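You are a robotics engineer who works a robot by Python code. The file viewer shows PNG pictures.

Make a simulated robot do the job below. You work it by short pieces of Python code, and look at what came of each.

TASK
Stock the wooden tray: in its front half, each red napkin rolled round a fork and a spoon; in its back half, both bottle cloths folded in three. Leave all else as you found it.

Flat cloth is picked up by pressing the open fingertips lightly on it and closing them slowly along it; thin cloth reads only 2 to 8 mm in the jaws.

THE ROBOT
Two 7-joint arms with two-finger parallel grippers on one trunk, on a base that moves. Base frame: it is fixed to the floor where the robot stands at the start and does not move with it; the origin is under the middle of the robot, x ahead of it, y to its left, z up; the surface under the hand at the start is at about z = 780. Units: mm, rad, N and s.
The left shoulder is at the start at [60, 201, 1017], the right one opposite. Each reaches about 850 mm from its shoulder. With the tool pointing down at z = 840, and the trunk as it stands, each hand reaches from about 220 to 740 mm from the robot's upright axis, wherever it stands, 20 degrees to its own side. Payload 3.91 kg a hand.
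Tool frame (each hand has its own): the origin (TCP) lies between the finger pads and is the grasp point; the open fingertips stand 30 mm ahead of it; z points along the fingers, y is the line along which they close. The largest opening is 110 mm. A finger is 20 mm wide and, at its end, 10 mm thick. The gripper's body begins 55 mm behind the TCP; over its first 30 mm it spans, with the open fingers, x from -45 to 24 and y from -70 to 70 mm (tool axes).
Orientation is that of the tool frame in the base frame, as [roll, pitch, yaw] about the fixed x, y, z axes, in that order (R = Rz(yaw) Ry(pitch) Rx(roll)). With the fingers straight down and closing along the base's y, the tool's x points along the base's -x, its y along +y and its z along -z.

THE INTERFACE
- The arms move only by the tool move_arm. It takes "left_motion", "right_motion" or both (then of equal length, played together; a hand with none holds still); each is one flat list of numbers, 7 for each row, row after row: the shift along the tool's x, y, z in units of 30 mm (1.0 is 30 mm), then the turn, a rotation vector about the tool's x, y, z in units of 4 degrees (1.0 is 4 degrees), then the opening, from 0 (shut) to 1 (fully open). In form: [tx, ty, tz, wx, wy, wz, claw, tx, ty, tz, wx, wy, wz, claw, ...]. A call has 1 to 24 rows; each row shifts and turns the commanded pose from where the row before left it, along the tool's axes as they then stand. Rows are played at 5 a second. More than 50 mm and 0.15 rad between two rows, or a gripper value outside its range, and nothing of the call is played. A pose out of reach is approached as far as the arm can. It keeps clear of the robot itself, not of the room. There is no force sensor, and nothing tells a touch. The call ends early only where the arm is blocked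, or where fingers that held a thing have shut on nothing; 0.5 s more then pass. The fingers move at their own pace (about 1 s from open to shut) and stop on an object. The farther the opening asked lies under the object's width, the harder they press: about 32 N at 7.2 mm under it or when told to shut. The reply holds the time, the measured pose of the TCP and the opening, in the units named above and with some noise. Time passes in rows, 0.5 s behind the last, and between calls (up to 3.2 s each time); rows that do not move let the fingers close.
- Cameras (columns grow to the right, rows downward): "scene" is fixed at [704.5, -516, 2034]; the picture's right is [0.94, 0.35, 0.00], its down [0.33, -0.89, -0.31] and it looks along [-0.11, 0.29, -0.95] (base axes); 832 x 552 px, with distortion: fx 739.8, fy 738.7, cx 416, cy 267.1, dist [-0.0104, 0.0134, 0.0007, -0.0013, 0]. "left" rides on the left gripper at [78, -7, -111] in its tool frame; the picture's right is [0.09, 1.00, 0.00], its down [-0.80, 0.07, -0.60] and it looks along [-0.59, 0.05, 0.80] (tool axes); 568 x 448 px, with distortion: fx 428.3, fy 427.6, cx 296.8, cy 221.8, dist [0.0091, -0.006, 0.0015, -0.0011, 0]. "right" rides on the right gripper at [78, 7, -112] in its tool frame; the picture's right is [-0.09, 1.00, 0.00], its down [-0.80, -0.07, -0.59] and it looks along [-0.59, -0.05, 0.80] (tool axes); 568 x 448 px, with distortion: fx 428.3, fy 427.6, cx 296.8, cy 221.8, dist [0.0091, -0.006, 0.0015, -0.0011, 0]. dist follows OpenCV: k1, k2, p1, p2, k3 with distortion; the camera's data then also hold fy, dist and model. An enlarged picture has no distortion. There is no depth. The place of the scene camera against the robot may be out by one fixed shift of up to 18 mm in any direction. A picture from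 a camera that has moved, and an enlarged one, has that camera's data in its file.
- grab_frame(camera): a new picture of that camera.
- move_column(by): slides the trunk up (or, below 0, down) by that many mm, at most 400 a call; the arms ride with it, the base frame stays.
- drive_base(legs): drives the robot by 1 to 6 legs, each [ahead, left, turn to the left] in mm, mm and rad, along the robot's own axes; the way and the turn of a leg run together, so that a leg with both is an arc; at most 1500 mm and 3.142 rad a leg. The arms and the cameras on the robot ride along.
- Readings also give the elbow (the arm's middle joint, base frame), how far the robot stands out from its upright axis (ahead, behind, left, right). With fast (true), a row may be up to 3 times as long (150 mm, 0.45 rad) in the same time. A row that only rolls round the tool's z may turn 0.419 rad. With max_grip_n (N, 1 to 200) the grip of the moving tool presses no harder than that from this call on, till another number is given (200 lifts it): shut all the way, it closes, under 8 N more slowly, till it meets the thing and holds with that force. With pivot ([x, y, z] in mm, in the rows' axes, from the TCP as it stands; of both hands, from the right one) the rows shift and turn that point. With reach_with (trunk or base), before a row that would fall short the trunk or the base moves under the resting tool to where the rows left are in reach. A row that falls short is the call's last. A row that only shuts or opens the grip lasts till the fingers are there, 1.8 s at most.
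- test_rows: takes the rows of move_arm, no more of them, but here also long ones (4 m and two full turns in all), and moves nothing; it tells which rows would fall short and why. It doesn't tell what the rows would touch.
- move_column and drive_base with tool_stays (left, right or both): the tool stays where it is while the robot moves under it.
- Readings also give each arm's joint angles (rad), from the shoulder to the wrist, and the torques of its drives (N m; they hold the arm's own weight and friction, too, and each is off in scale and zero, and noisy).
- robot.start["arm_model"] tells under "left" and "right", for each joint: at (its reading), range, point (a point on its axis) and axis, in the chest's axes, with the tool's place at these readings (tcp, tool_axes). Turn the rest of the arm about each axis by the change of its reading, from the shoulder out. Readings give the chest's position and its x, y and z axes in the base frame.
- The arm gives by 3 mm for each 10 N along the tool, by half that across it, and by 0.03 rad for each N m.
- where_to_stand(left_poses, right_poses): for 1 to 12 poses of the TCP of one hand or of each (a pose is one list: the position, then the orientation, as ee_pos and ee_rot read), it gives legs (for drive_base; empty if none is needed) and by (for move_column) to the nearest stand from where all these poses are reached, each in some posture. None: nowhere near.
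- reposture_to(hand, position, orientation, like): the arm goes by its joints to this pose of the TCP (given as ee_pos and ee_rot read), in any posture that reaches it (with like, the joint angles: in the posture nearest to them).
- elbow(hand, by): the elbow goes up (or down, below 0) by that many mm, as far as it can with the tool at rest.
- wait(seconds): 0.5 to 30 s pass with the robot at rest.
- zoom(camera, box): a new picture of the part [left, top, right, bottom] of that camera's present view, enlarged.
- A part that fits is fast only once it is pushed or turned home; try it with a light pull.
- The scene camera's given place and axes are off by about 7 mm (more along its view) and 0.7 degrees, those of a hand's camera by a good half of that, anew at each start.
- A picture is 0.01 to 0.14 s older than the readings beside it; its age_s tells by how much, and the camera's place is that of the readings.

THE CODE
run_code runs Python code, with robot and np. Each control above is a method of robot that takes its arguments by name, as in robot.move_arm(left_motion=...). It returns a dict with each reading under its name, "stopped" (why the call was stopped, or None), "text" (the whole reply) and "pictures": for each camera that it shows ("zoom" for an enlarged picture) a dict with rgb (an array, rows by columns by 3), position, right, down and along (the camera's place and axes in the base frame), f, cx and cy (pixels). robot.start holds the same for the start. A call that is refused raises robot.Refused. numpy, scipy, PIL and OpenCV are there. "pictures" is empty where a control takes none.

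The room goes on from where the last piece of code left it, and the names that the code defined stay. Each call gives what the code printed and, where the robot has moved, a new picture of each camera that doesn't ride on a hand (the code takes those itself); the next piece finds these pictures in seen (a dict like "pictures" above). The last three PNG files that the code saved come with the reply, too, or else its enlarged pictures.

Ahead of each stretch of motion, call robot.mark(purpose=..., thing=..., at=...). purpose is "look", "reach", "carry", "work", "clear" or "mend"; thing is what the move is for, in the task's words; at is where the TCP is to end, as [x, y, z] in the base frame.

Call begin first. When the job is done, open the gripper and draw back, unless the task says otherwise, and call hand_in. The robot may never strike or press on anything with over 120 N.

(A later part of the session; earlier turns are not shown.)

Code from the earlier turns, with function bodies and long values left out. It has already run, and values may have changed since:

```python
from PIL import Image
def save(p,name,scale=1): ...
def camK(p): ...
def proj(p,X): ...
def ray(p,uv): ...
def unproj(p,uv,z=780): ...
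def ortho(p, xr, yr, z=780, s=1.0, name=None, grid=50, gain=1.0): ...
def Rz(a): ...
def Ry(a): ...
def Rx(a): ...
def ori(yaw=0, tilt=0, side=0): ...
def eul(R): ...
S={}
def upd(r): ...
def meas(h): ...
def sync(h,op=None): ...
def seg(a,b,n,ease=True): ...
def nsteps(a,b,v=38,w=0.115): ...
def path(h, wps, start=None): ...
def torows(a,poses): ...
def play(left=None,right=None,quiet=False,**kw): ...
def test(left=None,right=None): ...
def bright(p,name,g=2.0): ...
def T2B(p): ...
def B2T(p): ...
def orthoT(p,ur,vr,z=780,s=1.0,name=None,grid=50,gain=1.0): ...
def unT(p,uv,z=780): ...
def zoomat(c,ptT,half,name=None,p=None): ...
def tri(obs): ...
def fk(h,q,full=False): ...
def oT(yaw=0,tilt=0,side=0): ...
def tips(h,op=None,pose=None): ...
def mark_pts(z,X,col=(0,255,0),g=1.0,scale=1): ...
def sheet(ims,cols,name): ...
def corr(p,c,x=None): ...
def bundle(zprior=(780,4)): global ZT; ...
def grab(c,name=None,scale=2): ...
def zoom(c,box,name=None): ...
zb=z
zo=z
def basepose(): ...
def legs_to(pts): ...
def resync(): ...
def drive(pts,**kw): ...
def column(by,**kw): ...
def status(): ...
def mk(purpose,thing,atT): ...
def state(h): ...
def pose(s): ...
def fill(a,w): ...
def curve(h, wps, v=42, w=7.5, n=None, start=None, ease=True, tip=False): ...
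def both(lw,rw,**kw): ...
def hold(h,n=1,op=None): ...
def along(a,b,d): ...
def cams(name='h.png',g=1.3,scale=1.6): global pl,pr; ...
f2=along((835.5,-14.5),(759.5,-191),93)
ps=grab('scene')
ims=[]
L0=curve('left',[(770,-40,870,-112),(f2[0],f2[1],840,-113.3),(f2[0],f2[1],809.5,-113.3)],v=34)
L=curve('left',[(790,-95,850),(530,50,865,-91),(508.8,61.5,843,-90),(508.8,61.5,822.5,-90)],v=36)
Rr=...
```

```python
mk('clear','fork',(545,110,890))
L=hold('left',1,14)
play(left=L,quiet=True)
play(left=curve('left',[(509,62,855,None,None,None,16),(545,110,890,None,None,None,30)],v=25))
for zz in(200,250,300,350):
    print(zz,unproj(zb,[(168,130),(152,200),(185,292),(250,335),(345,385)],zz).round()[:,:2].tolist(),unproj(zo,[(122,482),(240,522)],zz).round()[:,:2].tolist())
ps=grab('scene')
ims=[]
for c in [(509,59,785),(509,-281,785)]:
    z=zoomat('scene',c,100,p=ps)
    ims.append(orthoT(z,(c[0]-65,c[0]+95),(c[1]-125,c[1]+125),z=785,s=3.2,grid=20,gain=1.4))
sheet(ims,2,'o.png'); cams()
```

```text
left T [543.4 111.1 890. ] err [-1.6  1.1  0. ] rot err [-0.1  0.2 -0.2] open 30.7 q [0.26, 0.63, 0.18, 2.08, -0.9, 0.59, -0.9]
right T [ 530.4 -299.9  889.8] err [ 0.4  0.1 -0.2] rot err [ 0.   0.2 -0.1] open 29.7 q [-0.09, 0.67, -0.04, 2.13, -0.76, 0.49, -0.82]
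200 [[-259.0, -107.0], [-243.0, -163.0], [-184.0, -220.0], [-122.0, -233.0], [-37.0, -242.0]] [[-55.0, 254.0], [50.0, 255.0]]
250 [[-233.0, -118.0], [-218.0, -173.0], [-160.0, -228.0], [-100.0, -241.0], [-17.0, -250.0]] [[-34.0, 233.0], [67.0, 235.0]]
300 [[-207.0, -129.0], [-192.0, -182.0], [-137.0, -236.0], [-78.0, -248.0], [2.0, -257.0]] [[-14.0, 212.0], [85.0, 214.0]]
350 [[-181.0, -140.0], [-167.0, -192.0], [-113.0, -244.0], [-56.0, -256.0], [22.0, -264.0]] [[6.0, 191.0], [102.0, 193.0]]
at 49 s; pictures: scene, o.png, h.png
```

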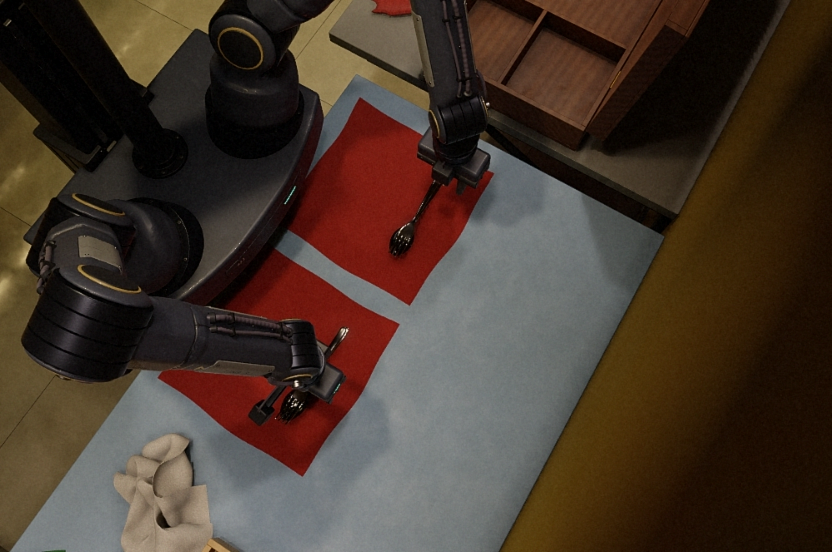

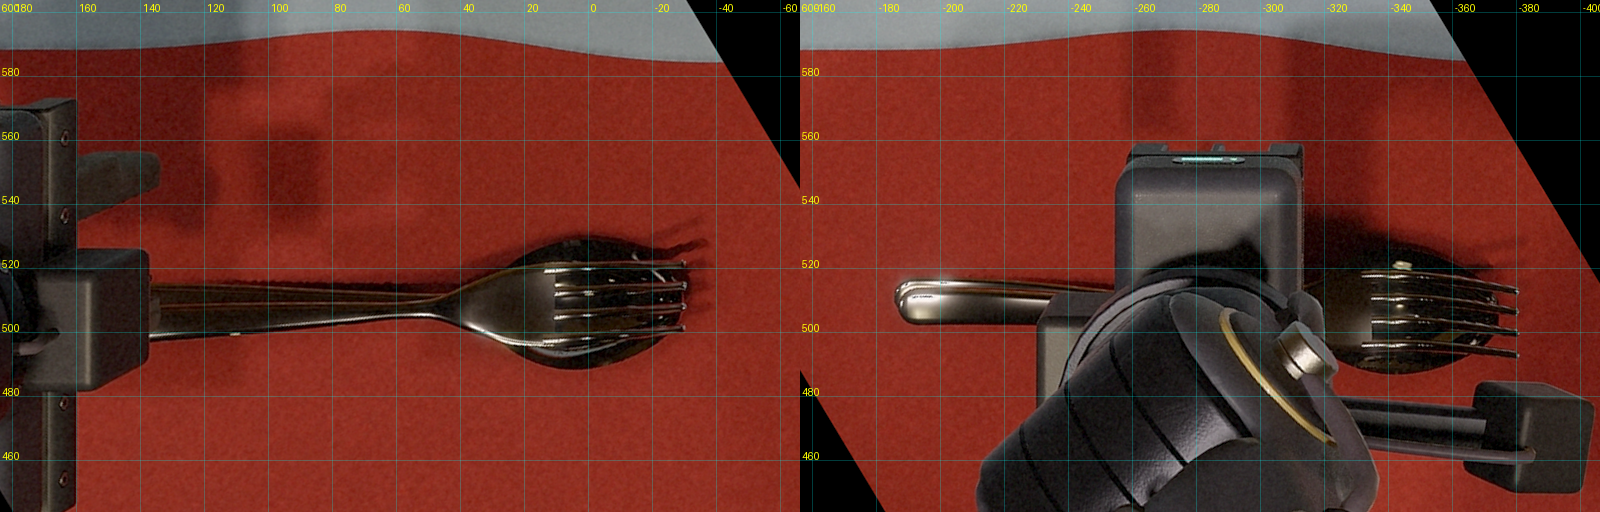

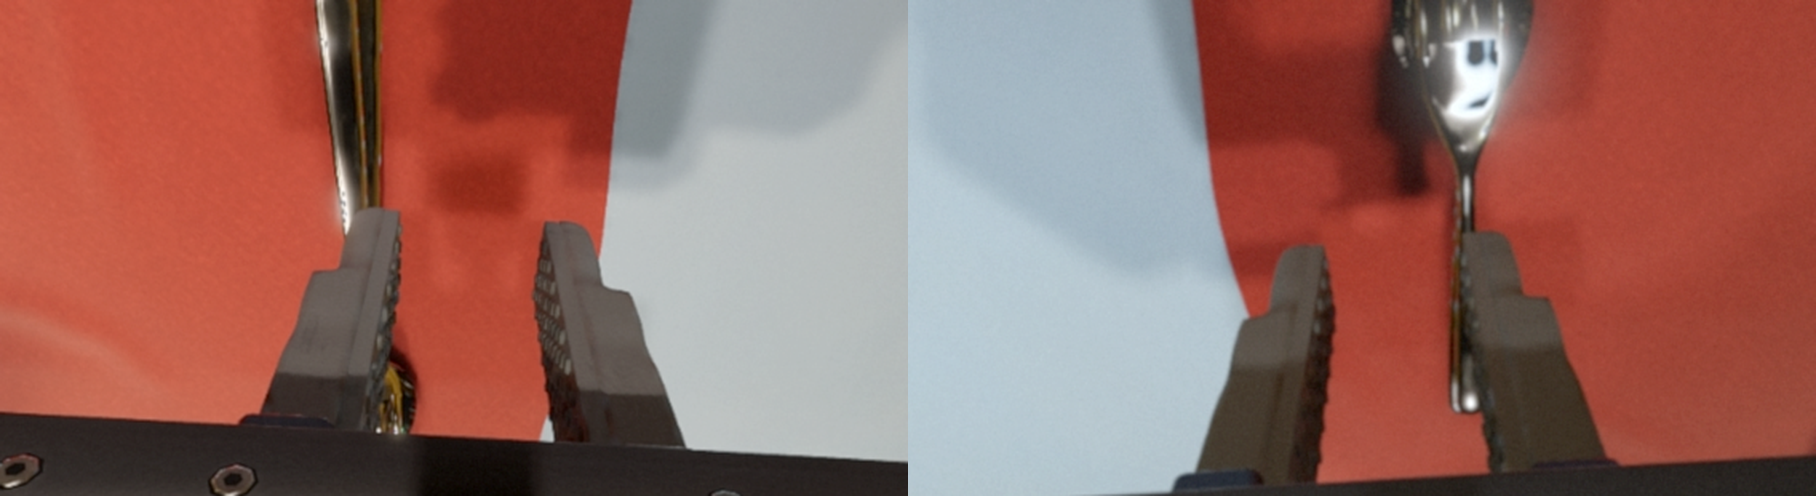

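```python
mk('reach','left red napkin',(571,164,808))
r=drive([(0,15,0)],tool_stays='both'); status()
r=column(-100,tool_stays='both'); status(); print(S['stands out'],S['left_elbow'],S['right_elbow'])
```

```text
base [ 2.  18.5 -0.1] None [600.0, 290.0, 330.0, 420.0]
left T [544.7 111.8 889.7] err [0. 0. 0.] rot err [0. 0. 0.] open 30.7 q [-0.02, 1.03, 0.27, 1.41, -0.75, 0.93, -0.88]
right T [ 530.4 -298.8  889.5] err [0. 0. 0.] rot err [0. 0. 0.] open 29.7 q [0.31, 0.83, 0.12, 1.47, -0.59, 0.85, -1.41]
chest [5.3, 16.6, 1016.4] None
left T [544.4 111.6 890.5] err [0. 0. 0.] rot err [0. 0. 0.] open 30.7 q [-0.05, 0.86, 0.34, 1.39, -0.66, 1.13, -0.93]
right T [ 530.6 -298.4  890.6] err [0. 0. 0.] rot err [0. 0. 0.] open 29.7 q [0.28, 0.66, 0.17, 1.44, -0.52, 1.06, -1.46]
[600.0, 290.0, 340.0, 420.0] [359.0, 225.0, 1228.0] [198.0, -368.0, 1249.0]
at 56 s; pictures: scene
```

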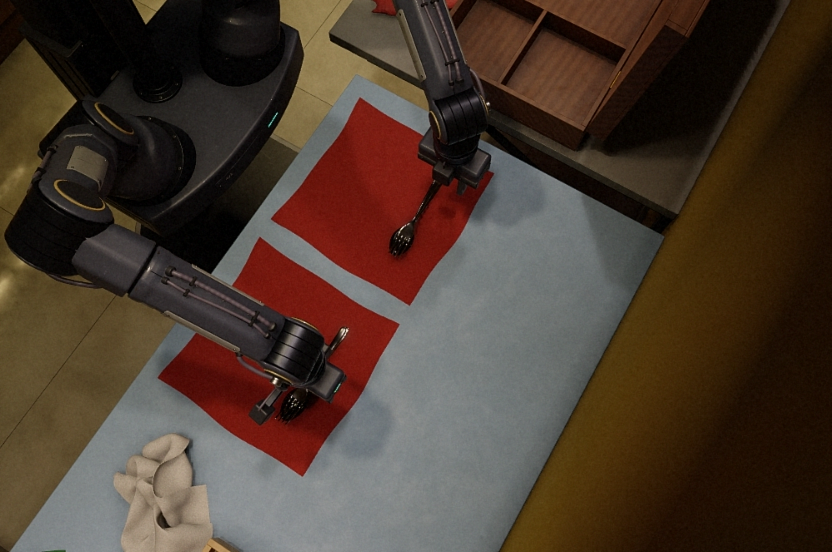

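```python
mk('reach','left red napkin',(567,-48,808))
M=both([(570.5,165,828,-90,0,0,22)],[(562,-100,870),(567,-48,828,90,0,0,22)],v=36)
play(**M); cams()
def tipsT(h): return B2T(tips(h))
def ov(name='o.png',c=None,half=45,z=780,s=6,gain=1.3,hs=('left','right')):
    ims=[]
    for h in hs:
        p=grab(h); cc=state(h)[:2] if c is None else c[h]
        ims.append(orthoT(p,(cc[0]-half,cc[0]+half),(cc[1]-half*1.4,cc[1]+half*1.4),z=z,s=s,grid=10,gain=gain))
    sheet(ims,len(ims),name)
ov()
```

```text
left T [571.  166.3 827.3] err [ 0.5  1.3 -0.7] rot err [ 0.2 -0.  -0.3] open 23.8 q [0.06, 0.96, 0.3, 1.33, -0.7, 1.04, -1.04]
right T [566.5 -48.1 826.7] err [-0.5 -0.1 -1.3] rot err [-0.1  0.  -0.2] open 21.7 q [-0.17, 1.03, 0.16, 1.28, -0.56, 1.02, -0.96]
at 59 s; pictures: scene, h.png, o.png
```

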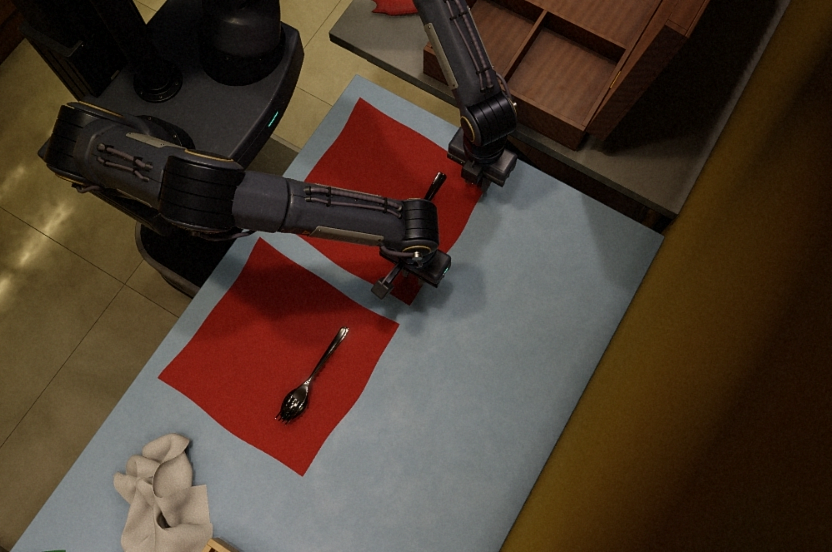

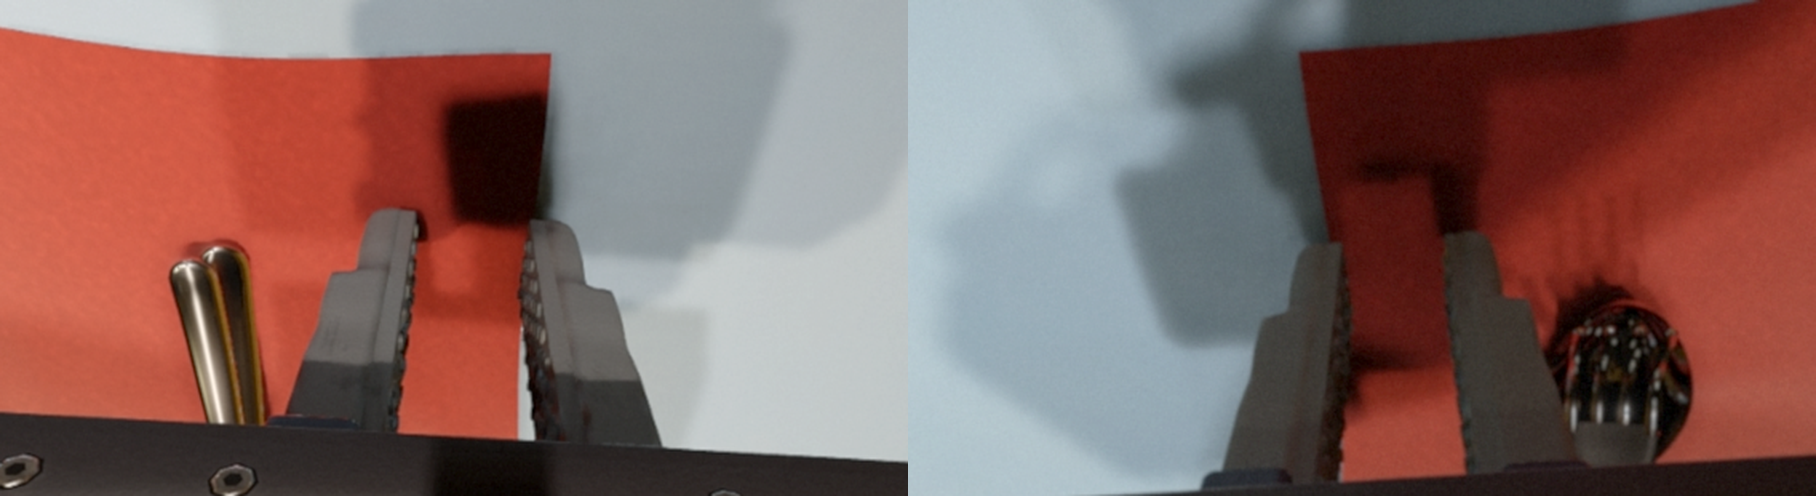

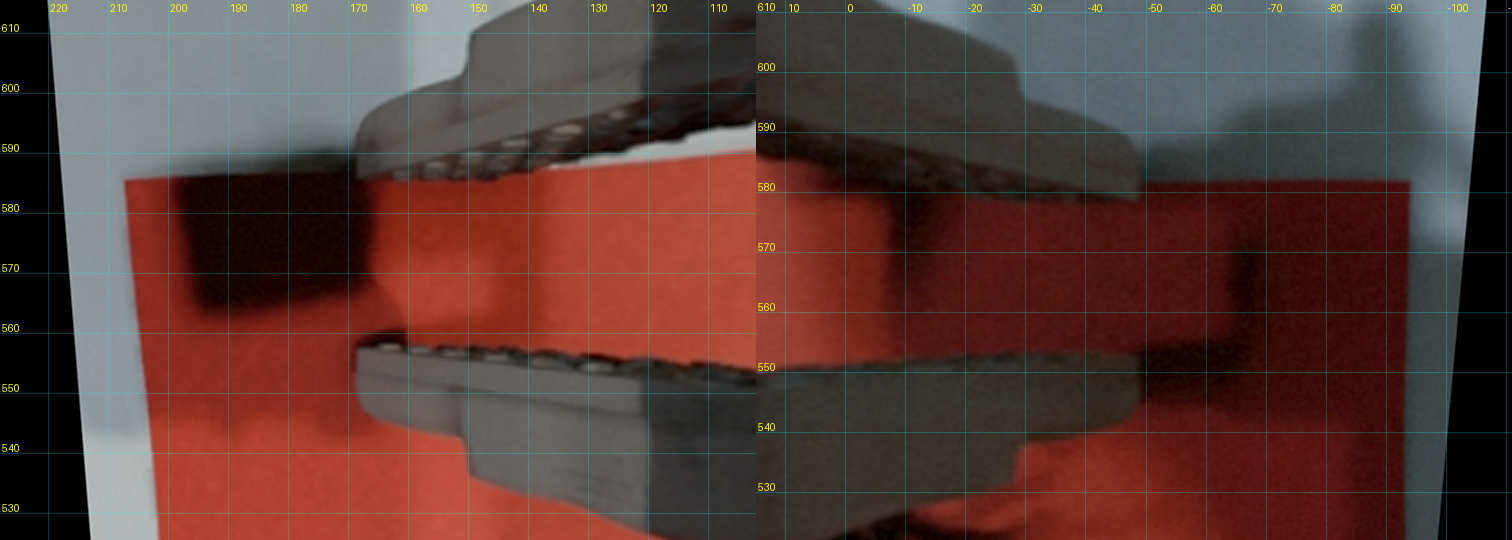

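```python
t0={h:np.array(S[h+'_joint torques']) for h in('left','right')}
play(**both([(569,164,808)],[(566,-48,808.5)],n=4))
for h in t0: print(np.array(S[h+'_joint torques'])-t0[h])
cams()
```

```text
left T [570.1 165.2 811.2] err [1.1 1.2 3.2] rot err [ 0.2 -0.2 -0.2] open 21.0 q [0.07, 0.99, 0.28, 1.34, -0.72, 1.0, -1.03]
right T [566.1 -47.7 810.9] err [0.1 0.3 2.4] rot err [-0.1 -0.2 -0.2] open 21.7 q [-0.17, 1.06, 0.15, 1.28, -0.58, 0.98, -0.96]
[ 0.82  5.61 -1.46  0.96  0.11 -0.31 -0.12]
[ 0.29  3.88 -0.74  1.26  0.2   0.01  0.05]
at 60 s; pictures: scene, h.png
```

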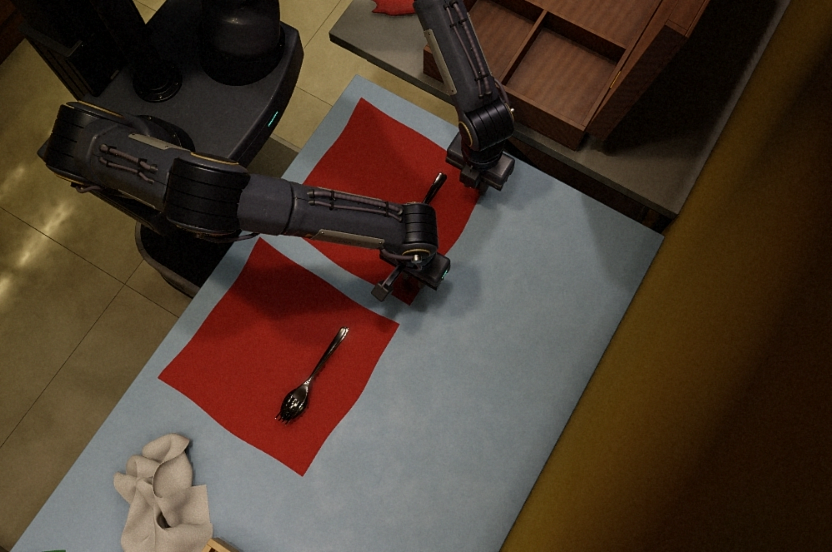

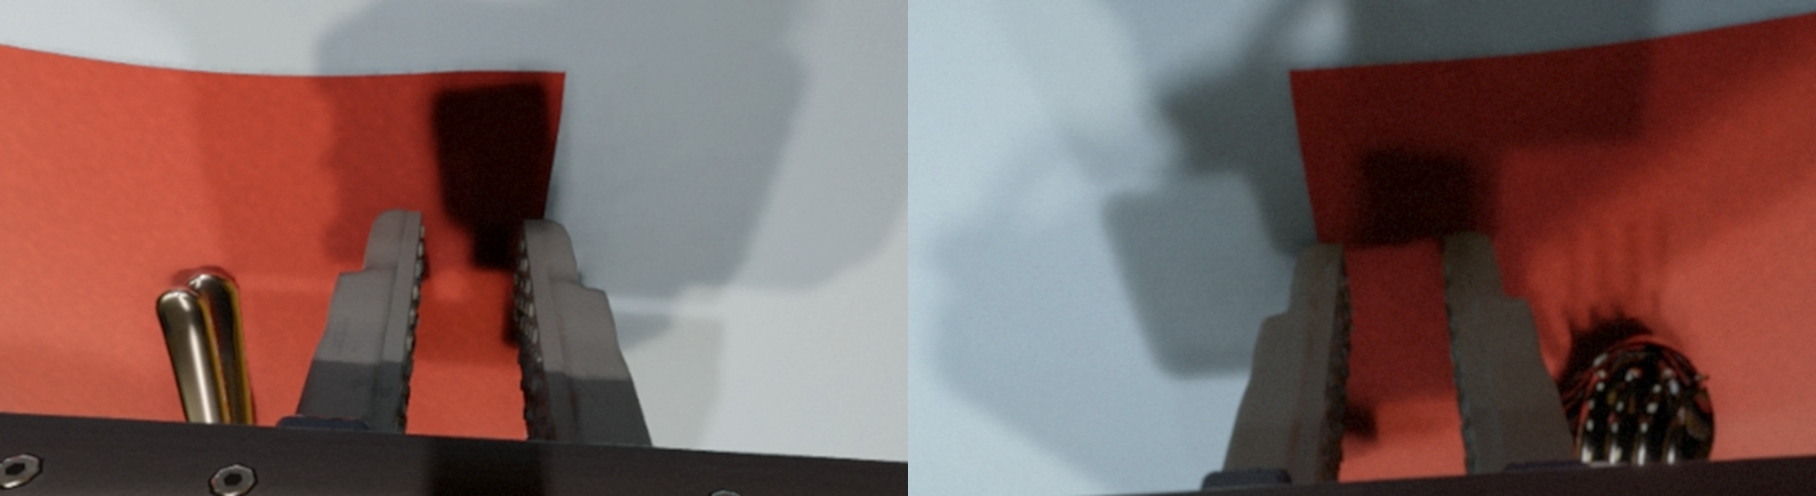

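```python
def ramp(h,ops,dz=0,du=0):
    s=state(h); out=[]
    for i,o in enumerate(ops):
        x=s.copy(); x[6]=o; x[2]+=dz; x[0]+=du*(i+1)/len(ops); out.append(pose(x))
    return out
ops=[18,14.5,11,7.5,4,0,0,0]
play(left=ramp('left',ops,1.8),right=ramp('right',ops,1.2),max_grip_n=200)
cams()
```

```text
left T [569.9 165.2 811.2] err [0.9 1.2 1.4] rot err [-0.1  0.  -0.1] open 1.7 q [0.07, 0.99, 0.28, 1.34, -0.71, 1.0, -1.03]
right T [566.1 -47.7 811. ] err [0.1 0.3 1.3] rot err [ 0.1 -0.3 -0.1] open 1.5 q [-0.16, 1.05, 0.15, 1.28, -0.57, 0.98, -0.96]
at 64 s; pictures: scene, h.png
```

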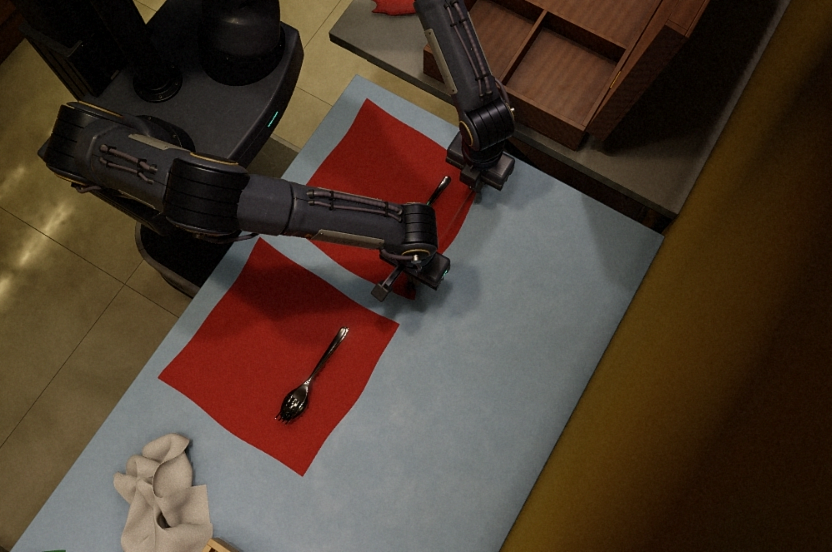

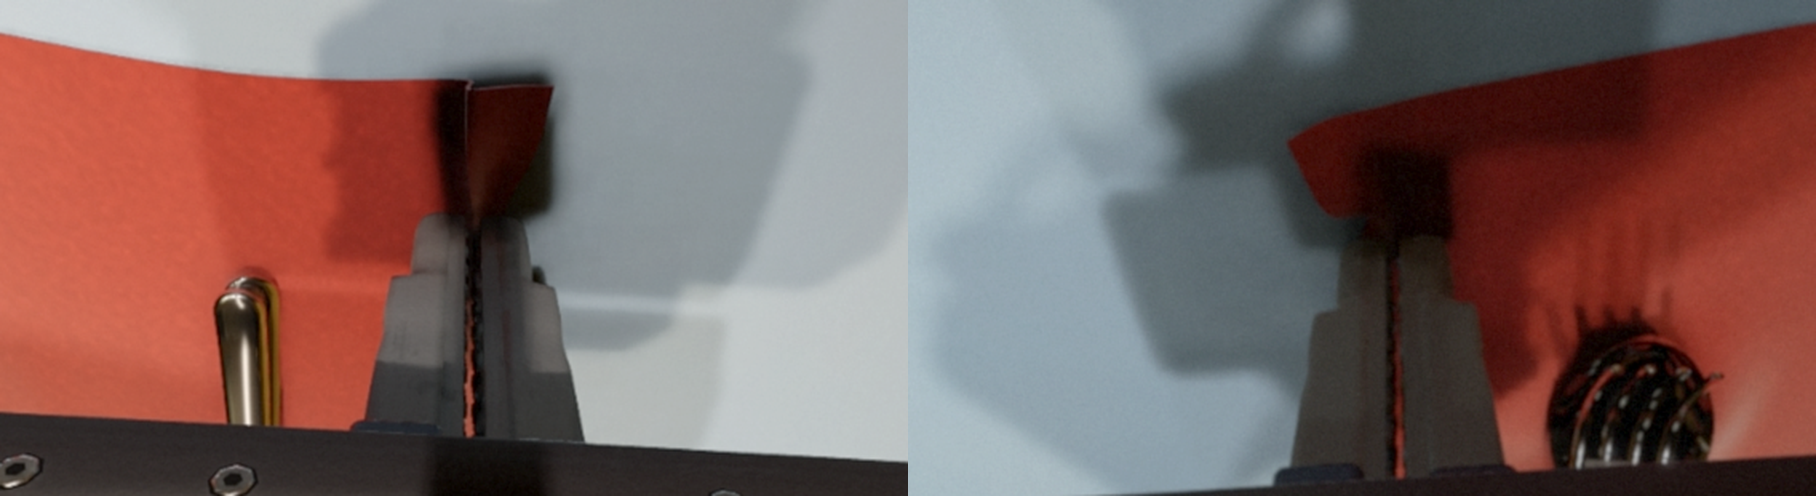

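```python
def two(wl,vl,vr,**kw):
    # wl: (u,z,lean[,open]) of the fingertips; lean>0: fingers point away from the robot
    L=[(w[0],vl,w[1],-90,0,w[2],w[3] if len(w)>3 else None) for w in wl]
    Rr=[(w[0],vr,w[1],90,0,-w[2],w[3] if len(w)>3 else None) for w in wl]
    return both(L,Rr,tip=True,**kw)
mk('work','left red napkin',(490,-48,826))
M=two([(562,799,10),(543,815,28),(512,809,48)],164,-48,v=14,w=5.5)
print(len(M['left']),test(**M))
play(**M); cams()
def sz(c,half=130,name='s.png',g=1.5):
    p=grab('scene'); z=zoomat('scene',c,half,p=p); bright(z,name,g); return z
z=sz((500,60,790))
```

```text
10 every row is in reach
left T [490.  165.2 828.2] err [ 0.3  1.2 -0.9] rot err [-0.   0.2  0.2] open 1.7 q [-0.03, 0.77, 0.11, 2.23, -2.62, 0.8, 0.94]
right T [488.8 -47.9 828.3] err [-0.9  0.1 -0.8] rot err [-0.1 -0.2  0.2] open 0.8 q [-1.34, 1.54, -1.18, 2.15, -0.54, -0.58, 0.0]
at 67 s; pictures: scene, h.png, s.png
```

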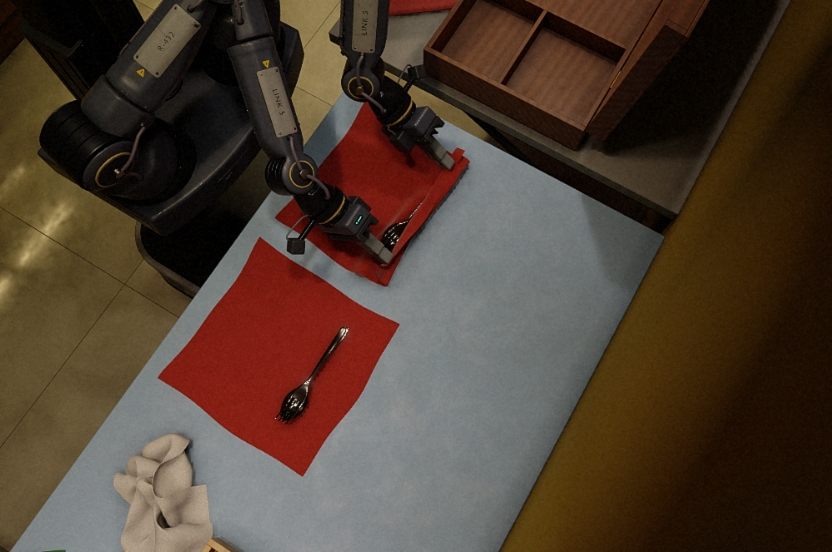

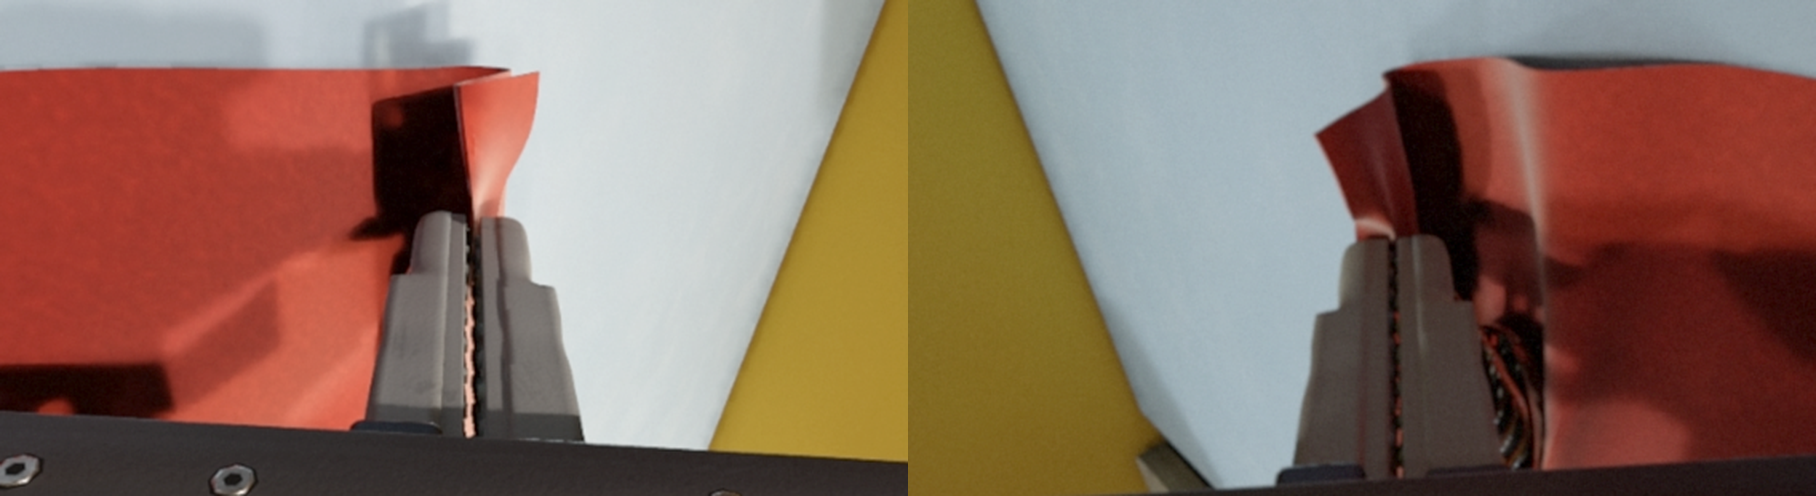

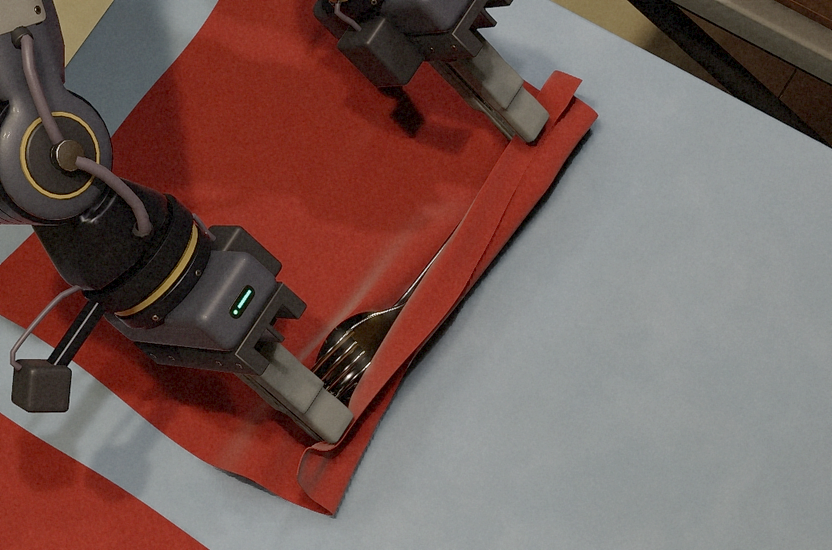

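```python
p=grab('scene')
z1=zoomat('scene',(510,-20,795),60,p=p); z2=zoomat('scene',(510,140,795),60,p=p)
def G(z,g=1.6): return Image.fromarray((255*(z['rgb']/255.)**(1/g)).astype(np.uint8))
sheet([G(z1),G(z2)],2,'s.png')
z=zoomat('scene',(500,60,790),130,p=p)
orthoT(z,(430,580),(-110,230),z=795,s=4.5,grid=20,gain=1.5,name='o.png')
sheet([G(zoom('left',[180,0,400,175]),1.8),G(zoom('right',[230,10,480,300]),1.8)],2,'h.png')
print(S['left_elbow'],S['right_elbow'])
```

```text
[341.0, 242.0, 1246.0] [157.0, 96.0, 1139.0]
at 67 s; pictures: s.png, o.png, h.png
```

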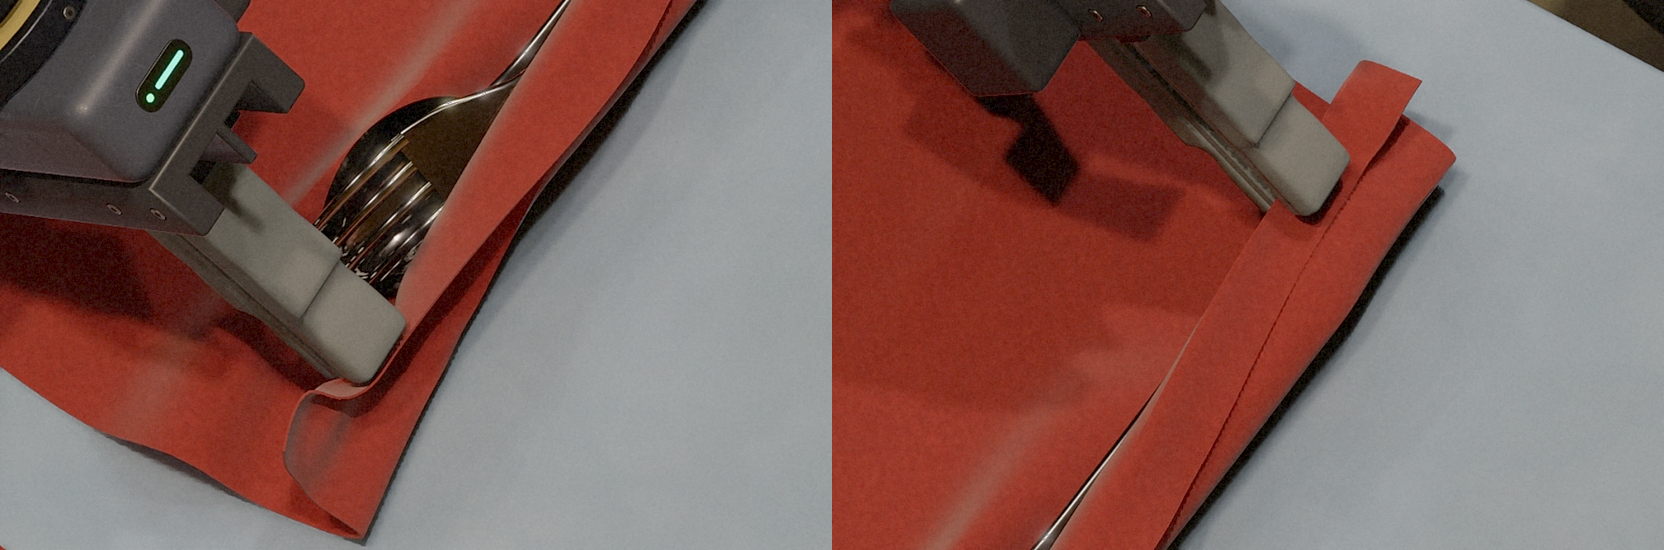

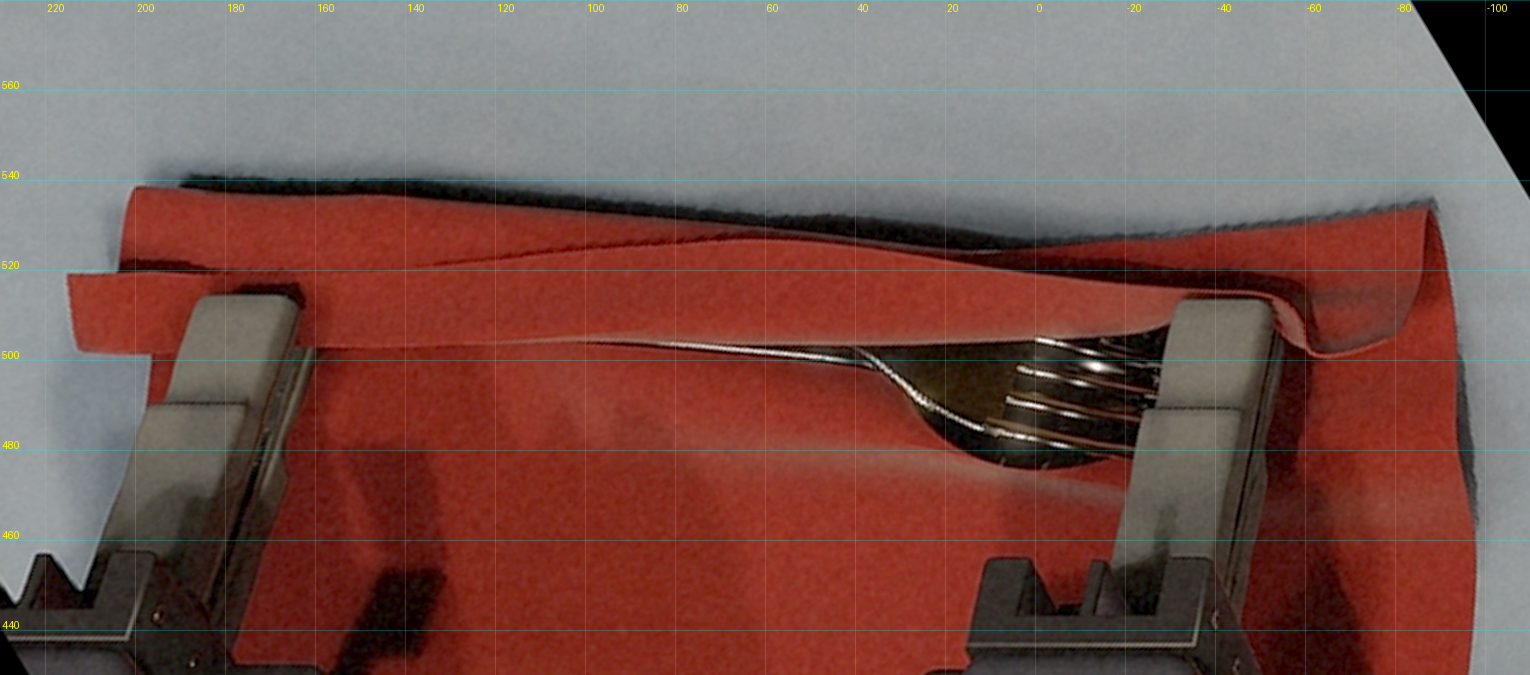

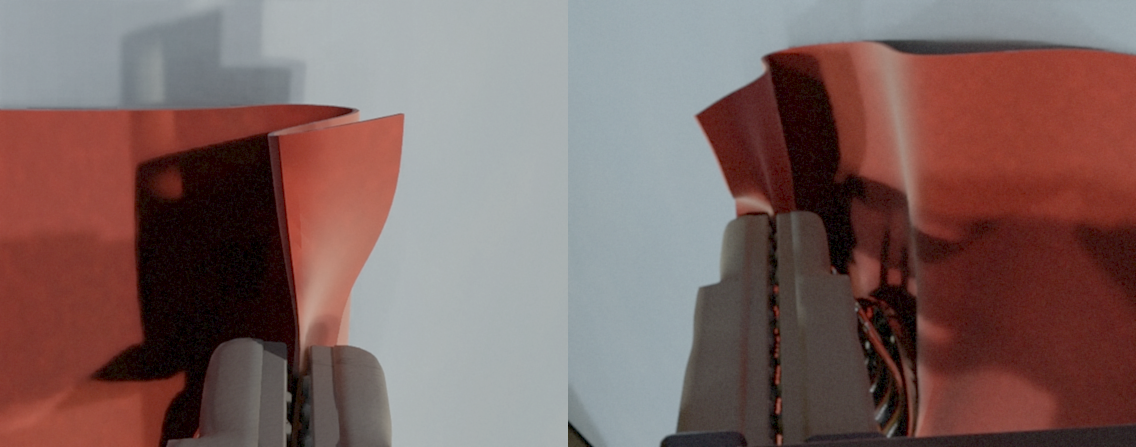

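```python
play(**two([(507,800,48)],164,-48,n=2),quiet=True)
mk('clear','left red napkin',(450,-48,860))
play(left=hold('left',1,16),right=hold('right',1,16),quiet=True)
M=two([(488,809,48,16),(465,835,42,20)],164,-48,v=15)
play(**M); cams()
z=sz((500,60,790)); orthoT(z,(430,580),(-110,230),z=790,s=4.5,grid=20,gain=1.5,name='o.png')
```

```text
left T [445.2 165.8 857. ] err [ 0.3  1.8 -0.3] rot err [-0.2  0.1  0. ] open 19.7 q [-0.12, 0.59, 0.09, 2.35, -2.41, 0.66, 0.83]
right T [444.6 -48.4 856.6] err [-0.3 -0.4 -0.7] rot err [-0.2  0.  -0.1] open 19.8 q [-1.4, 1.28, -1.15, 2.25, -0.76, -0.43, 0.02]
at 70 s; pictures: scene, h.png, s.png, o.png
```

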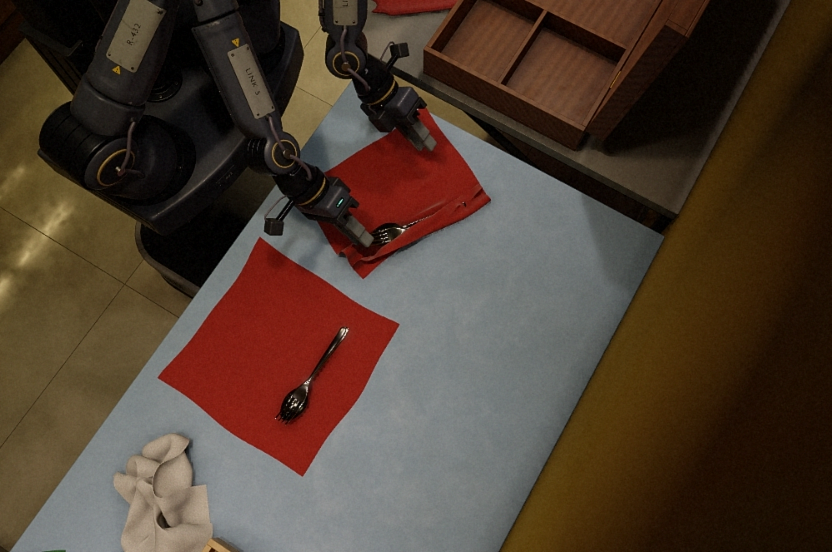

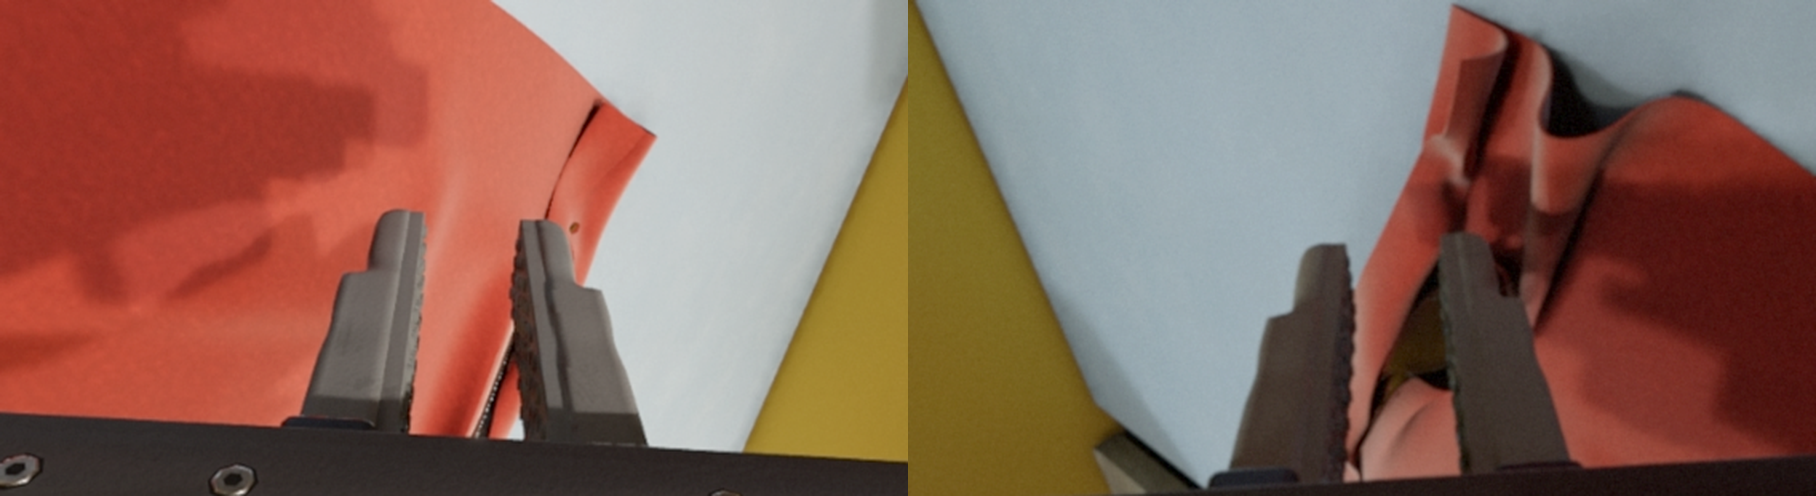

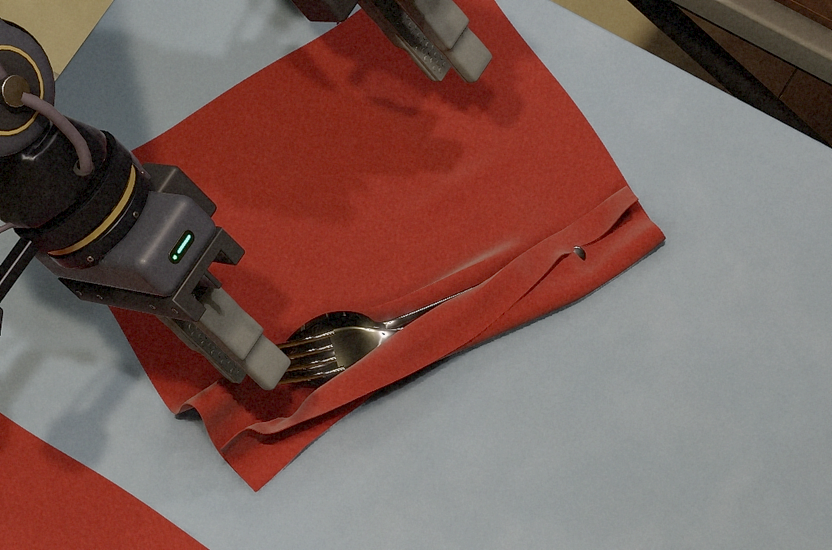

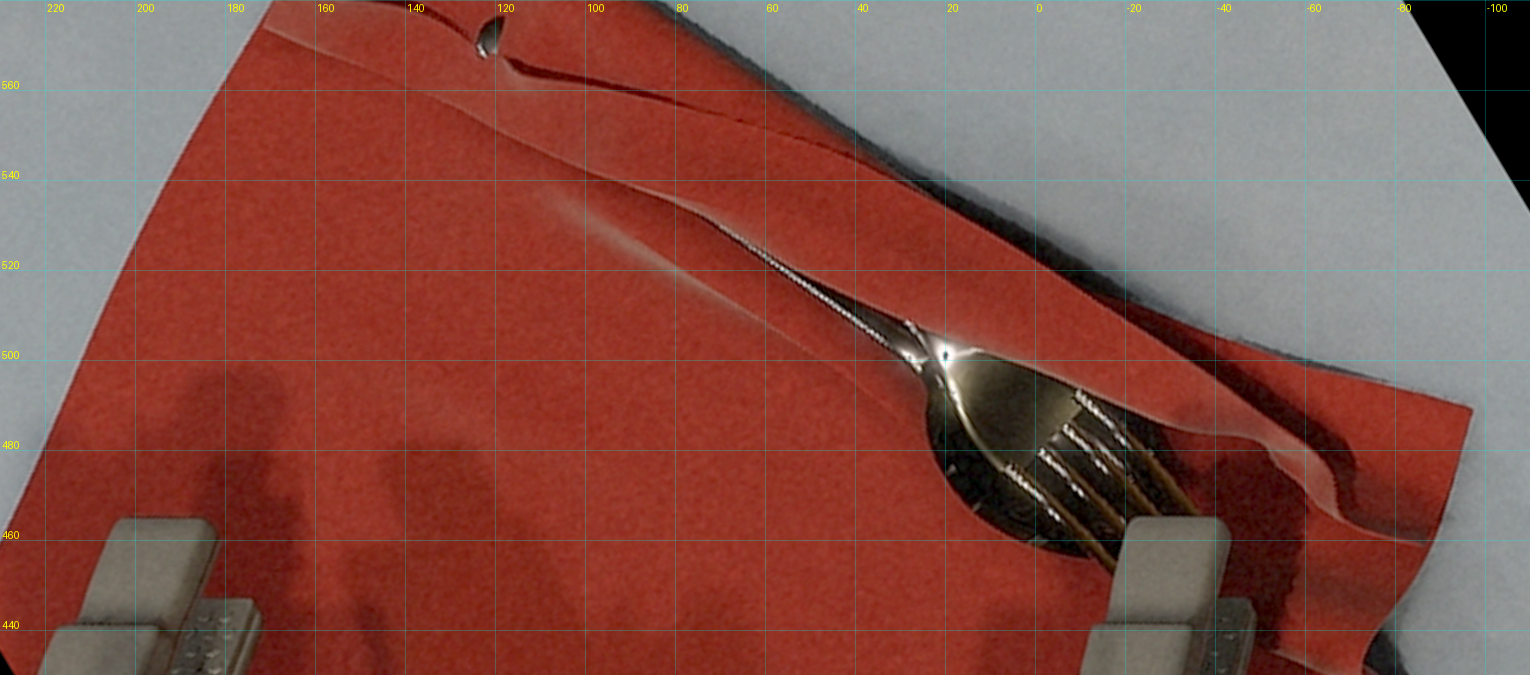

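```python
p=grab('scene')
z=zoomat('scene',(470,80,790),160,p=p); orthoT(z,(240,660),(-140,330),z=782,s=3,grid=20,gain=1.5,name='o.png')
z1=zoomat('scene',(480,-20,795),60,p=p); z2=zoomat('scene',(565,120,785),60,p=p)
sheet([G(z1),G(z2)],2,'s.png')
sheet([G(zoom('left',[260,40,440,290]),1.8),G(zoom('right',[230,0,520,300]),1.8)],2,'h.png')
print(S['time_s'])
```

```text
70.1
at 70 s; pictures: o.png, s.png, h.png
```

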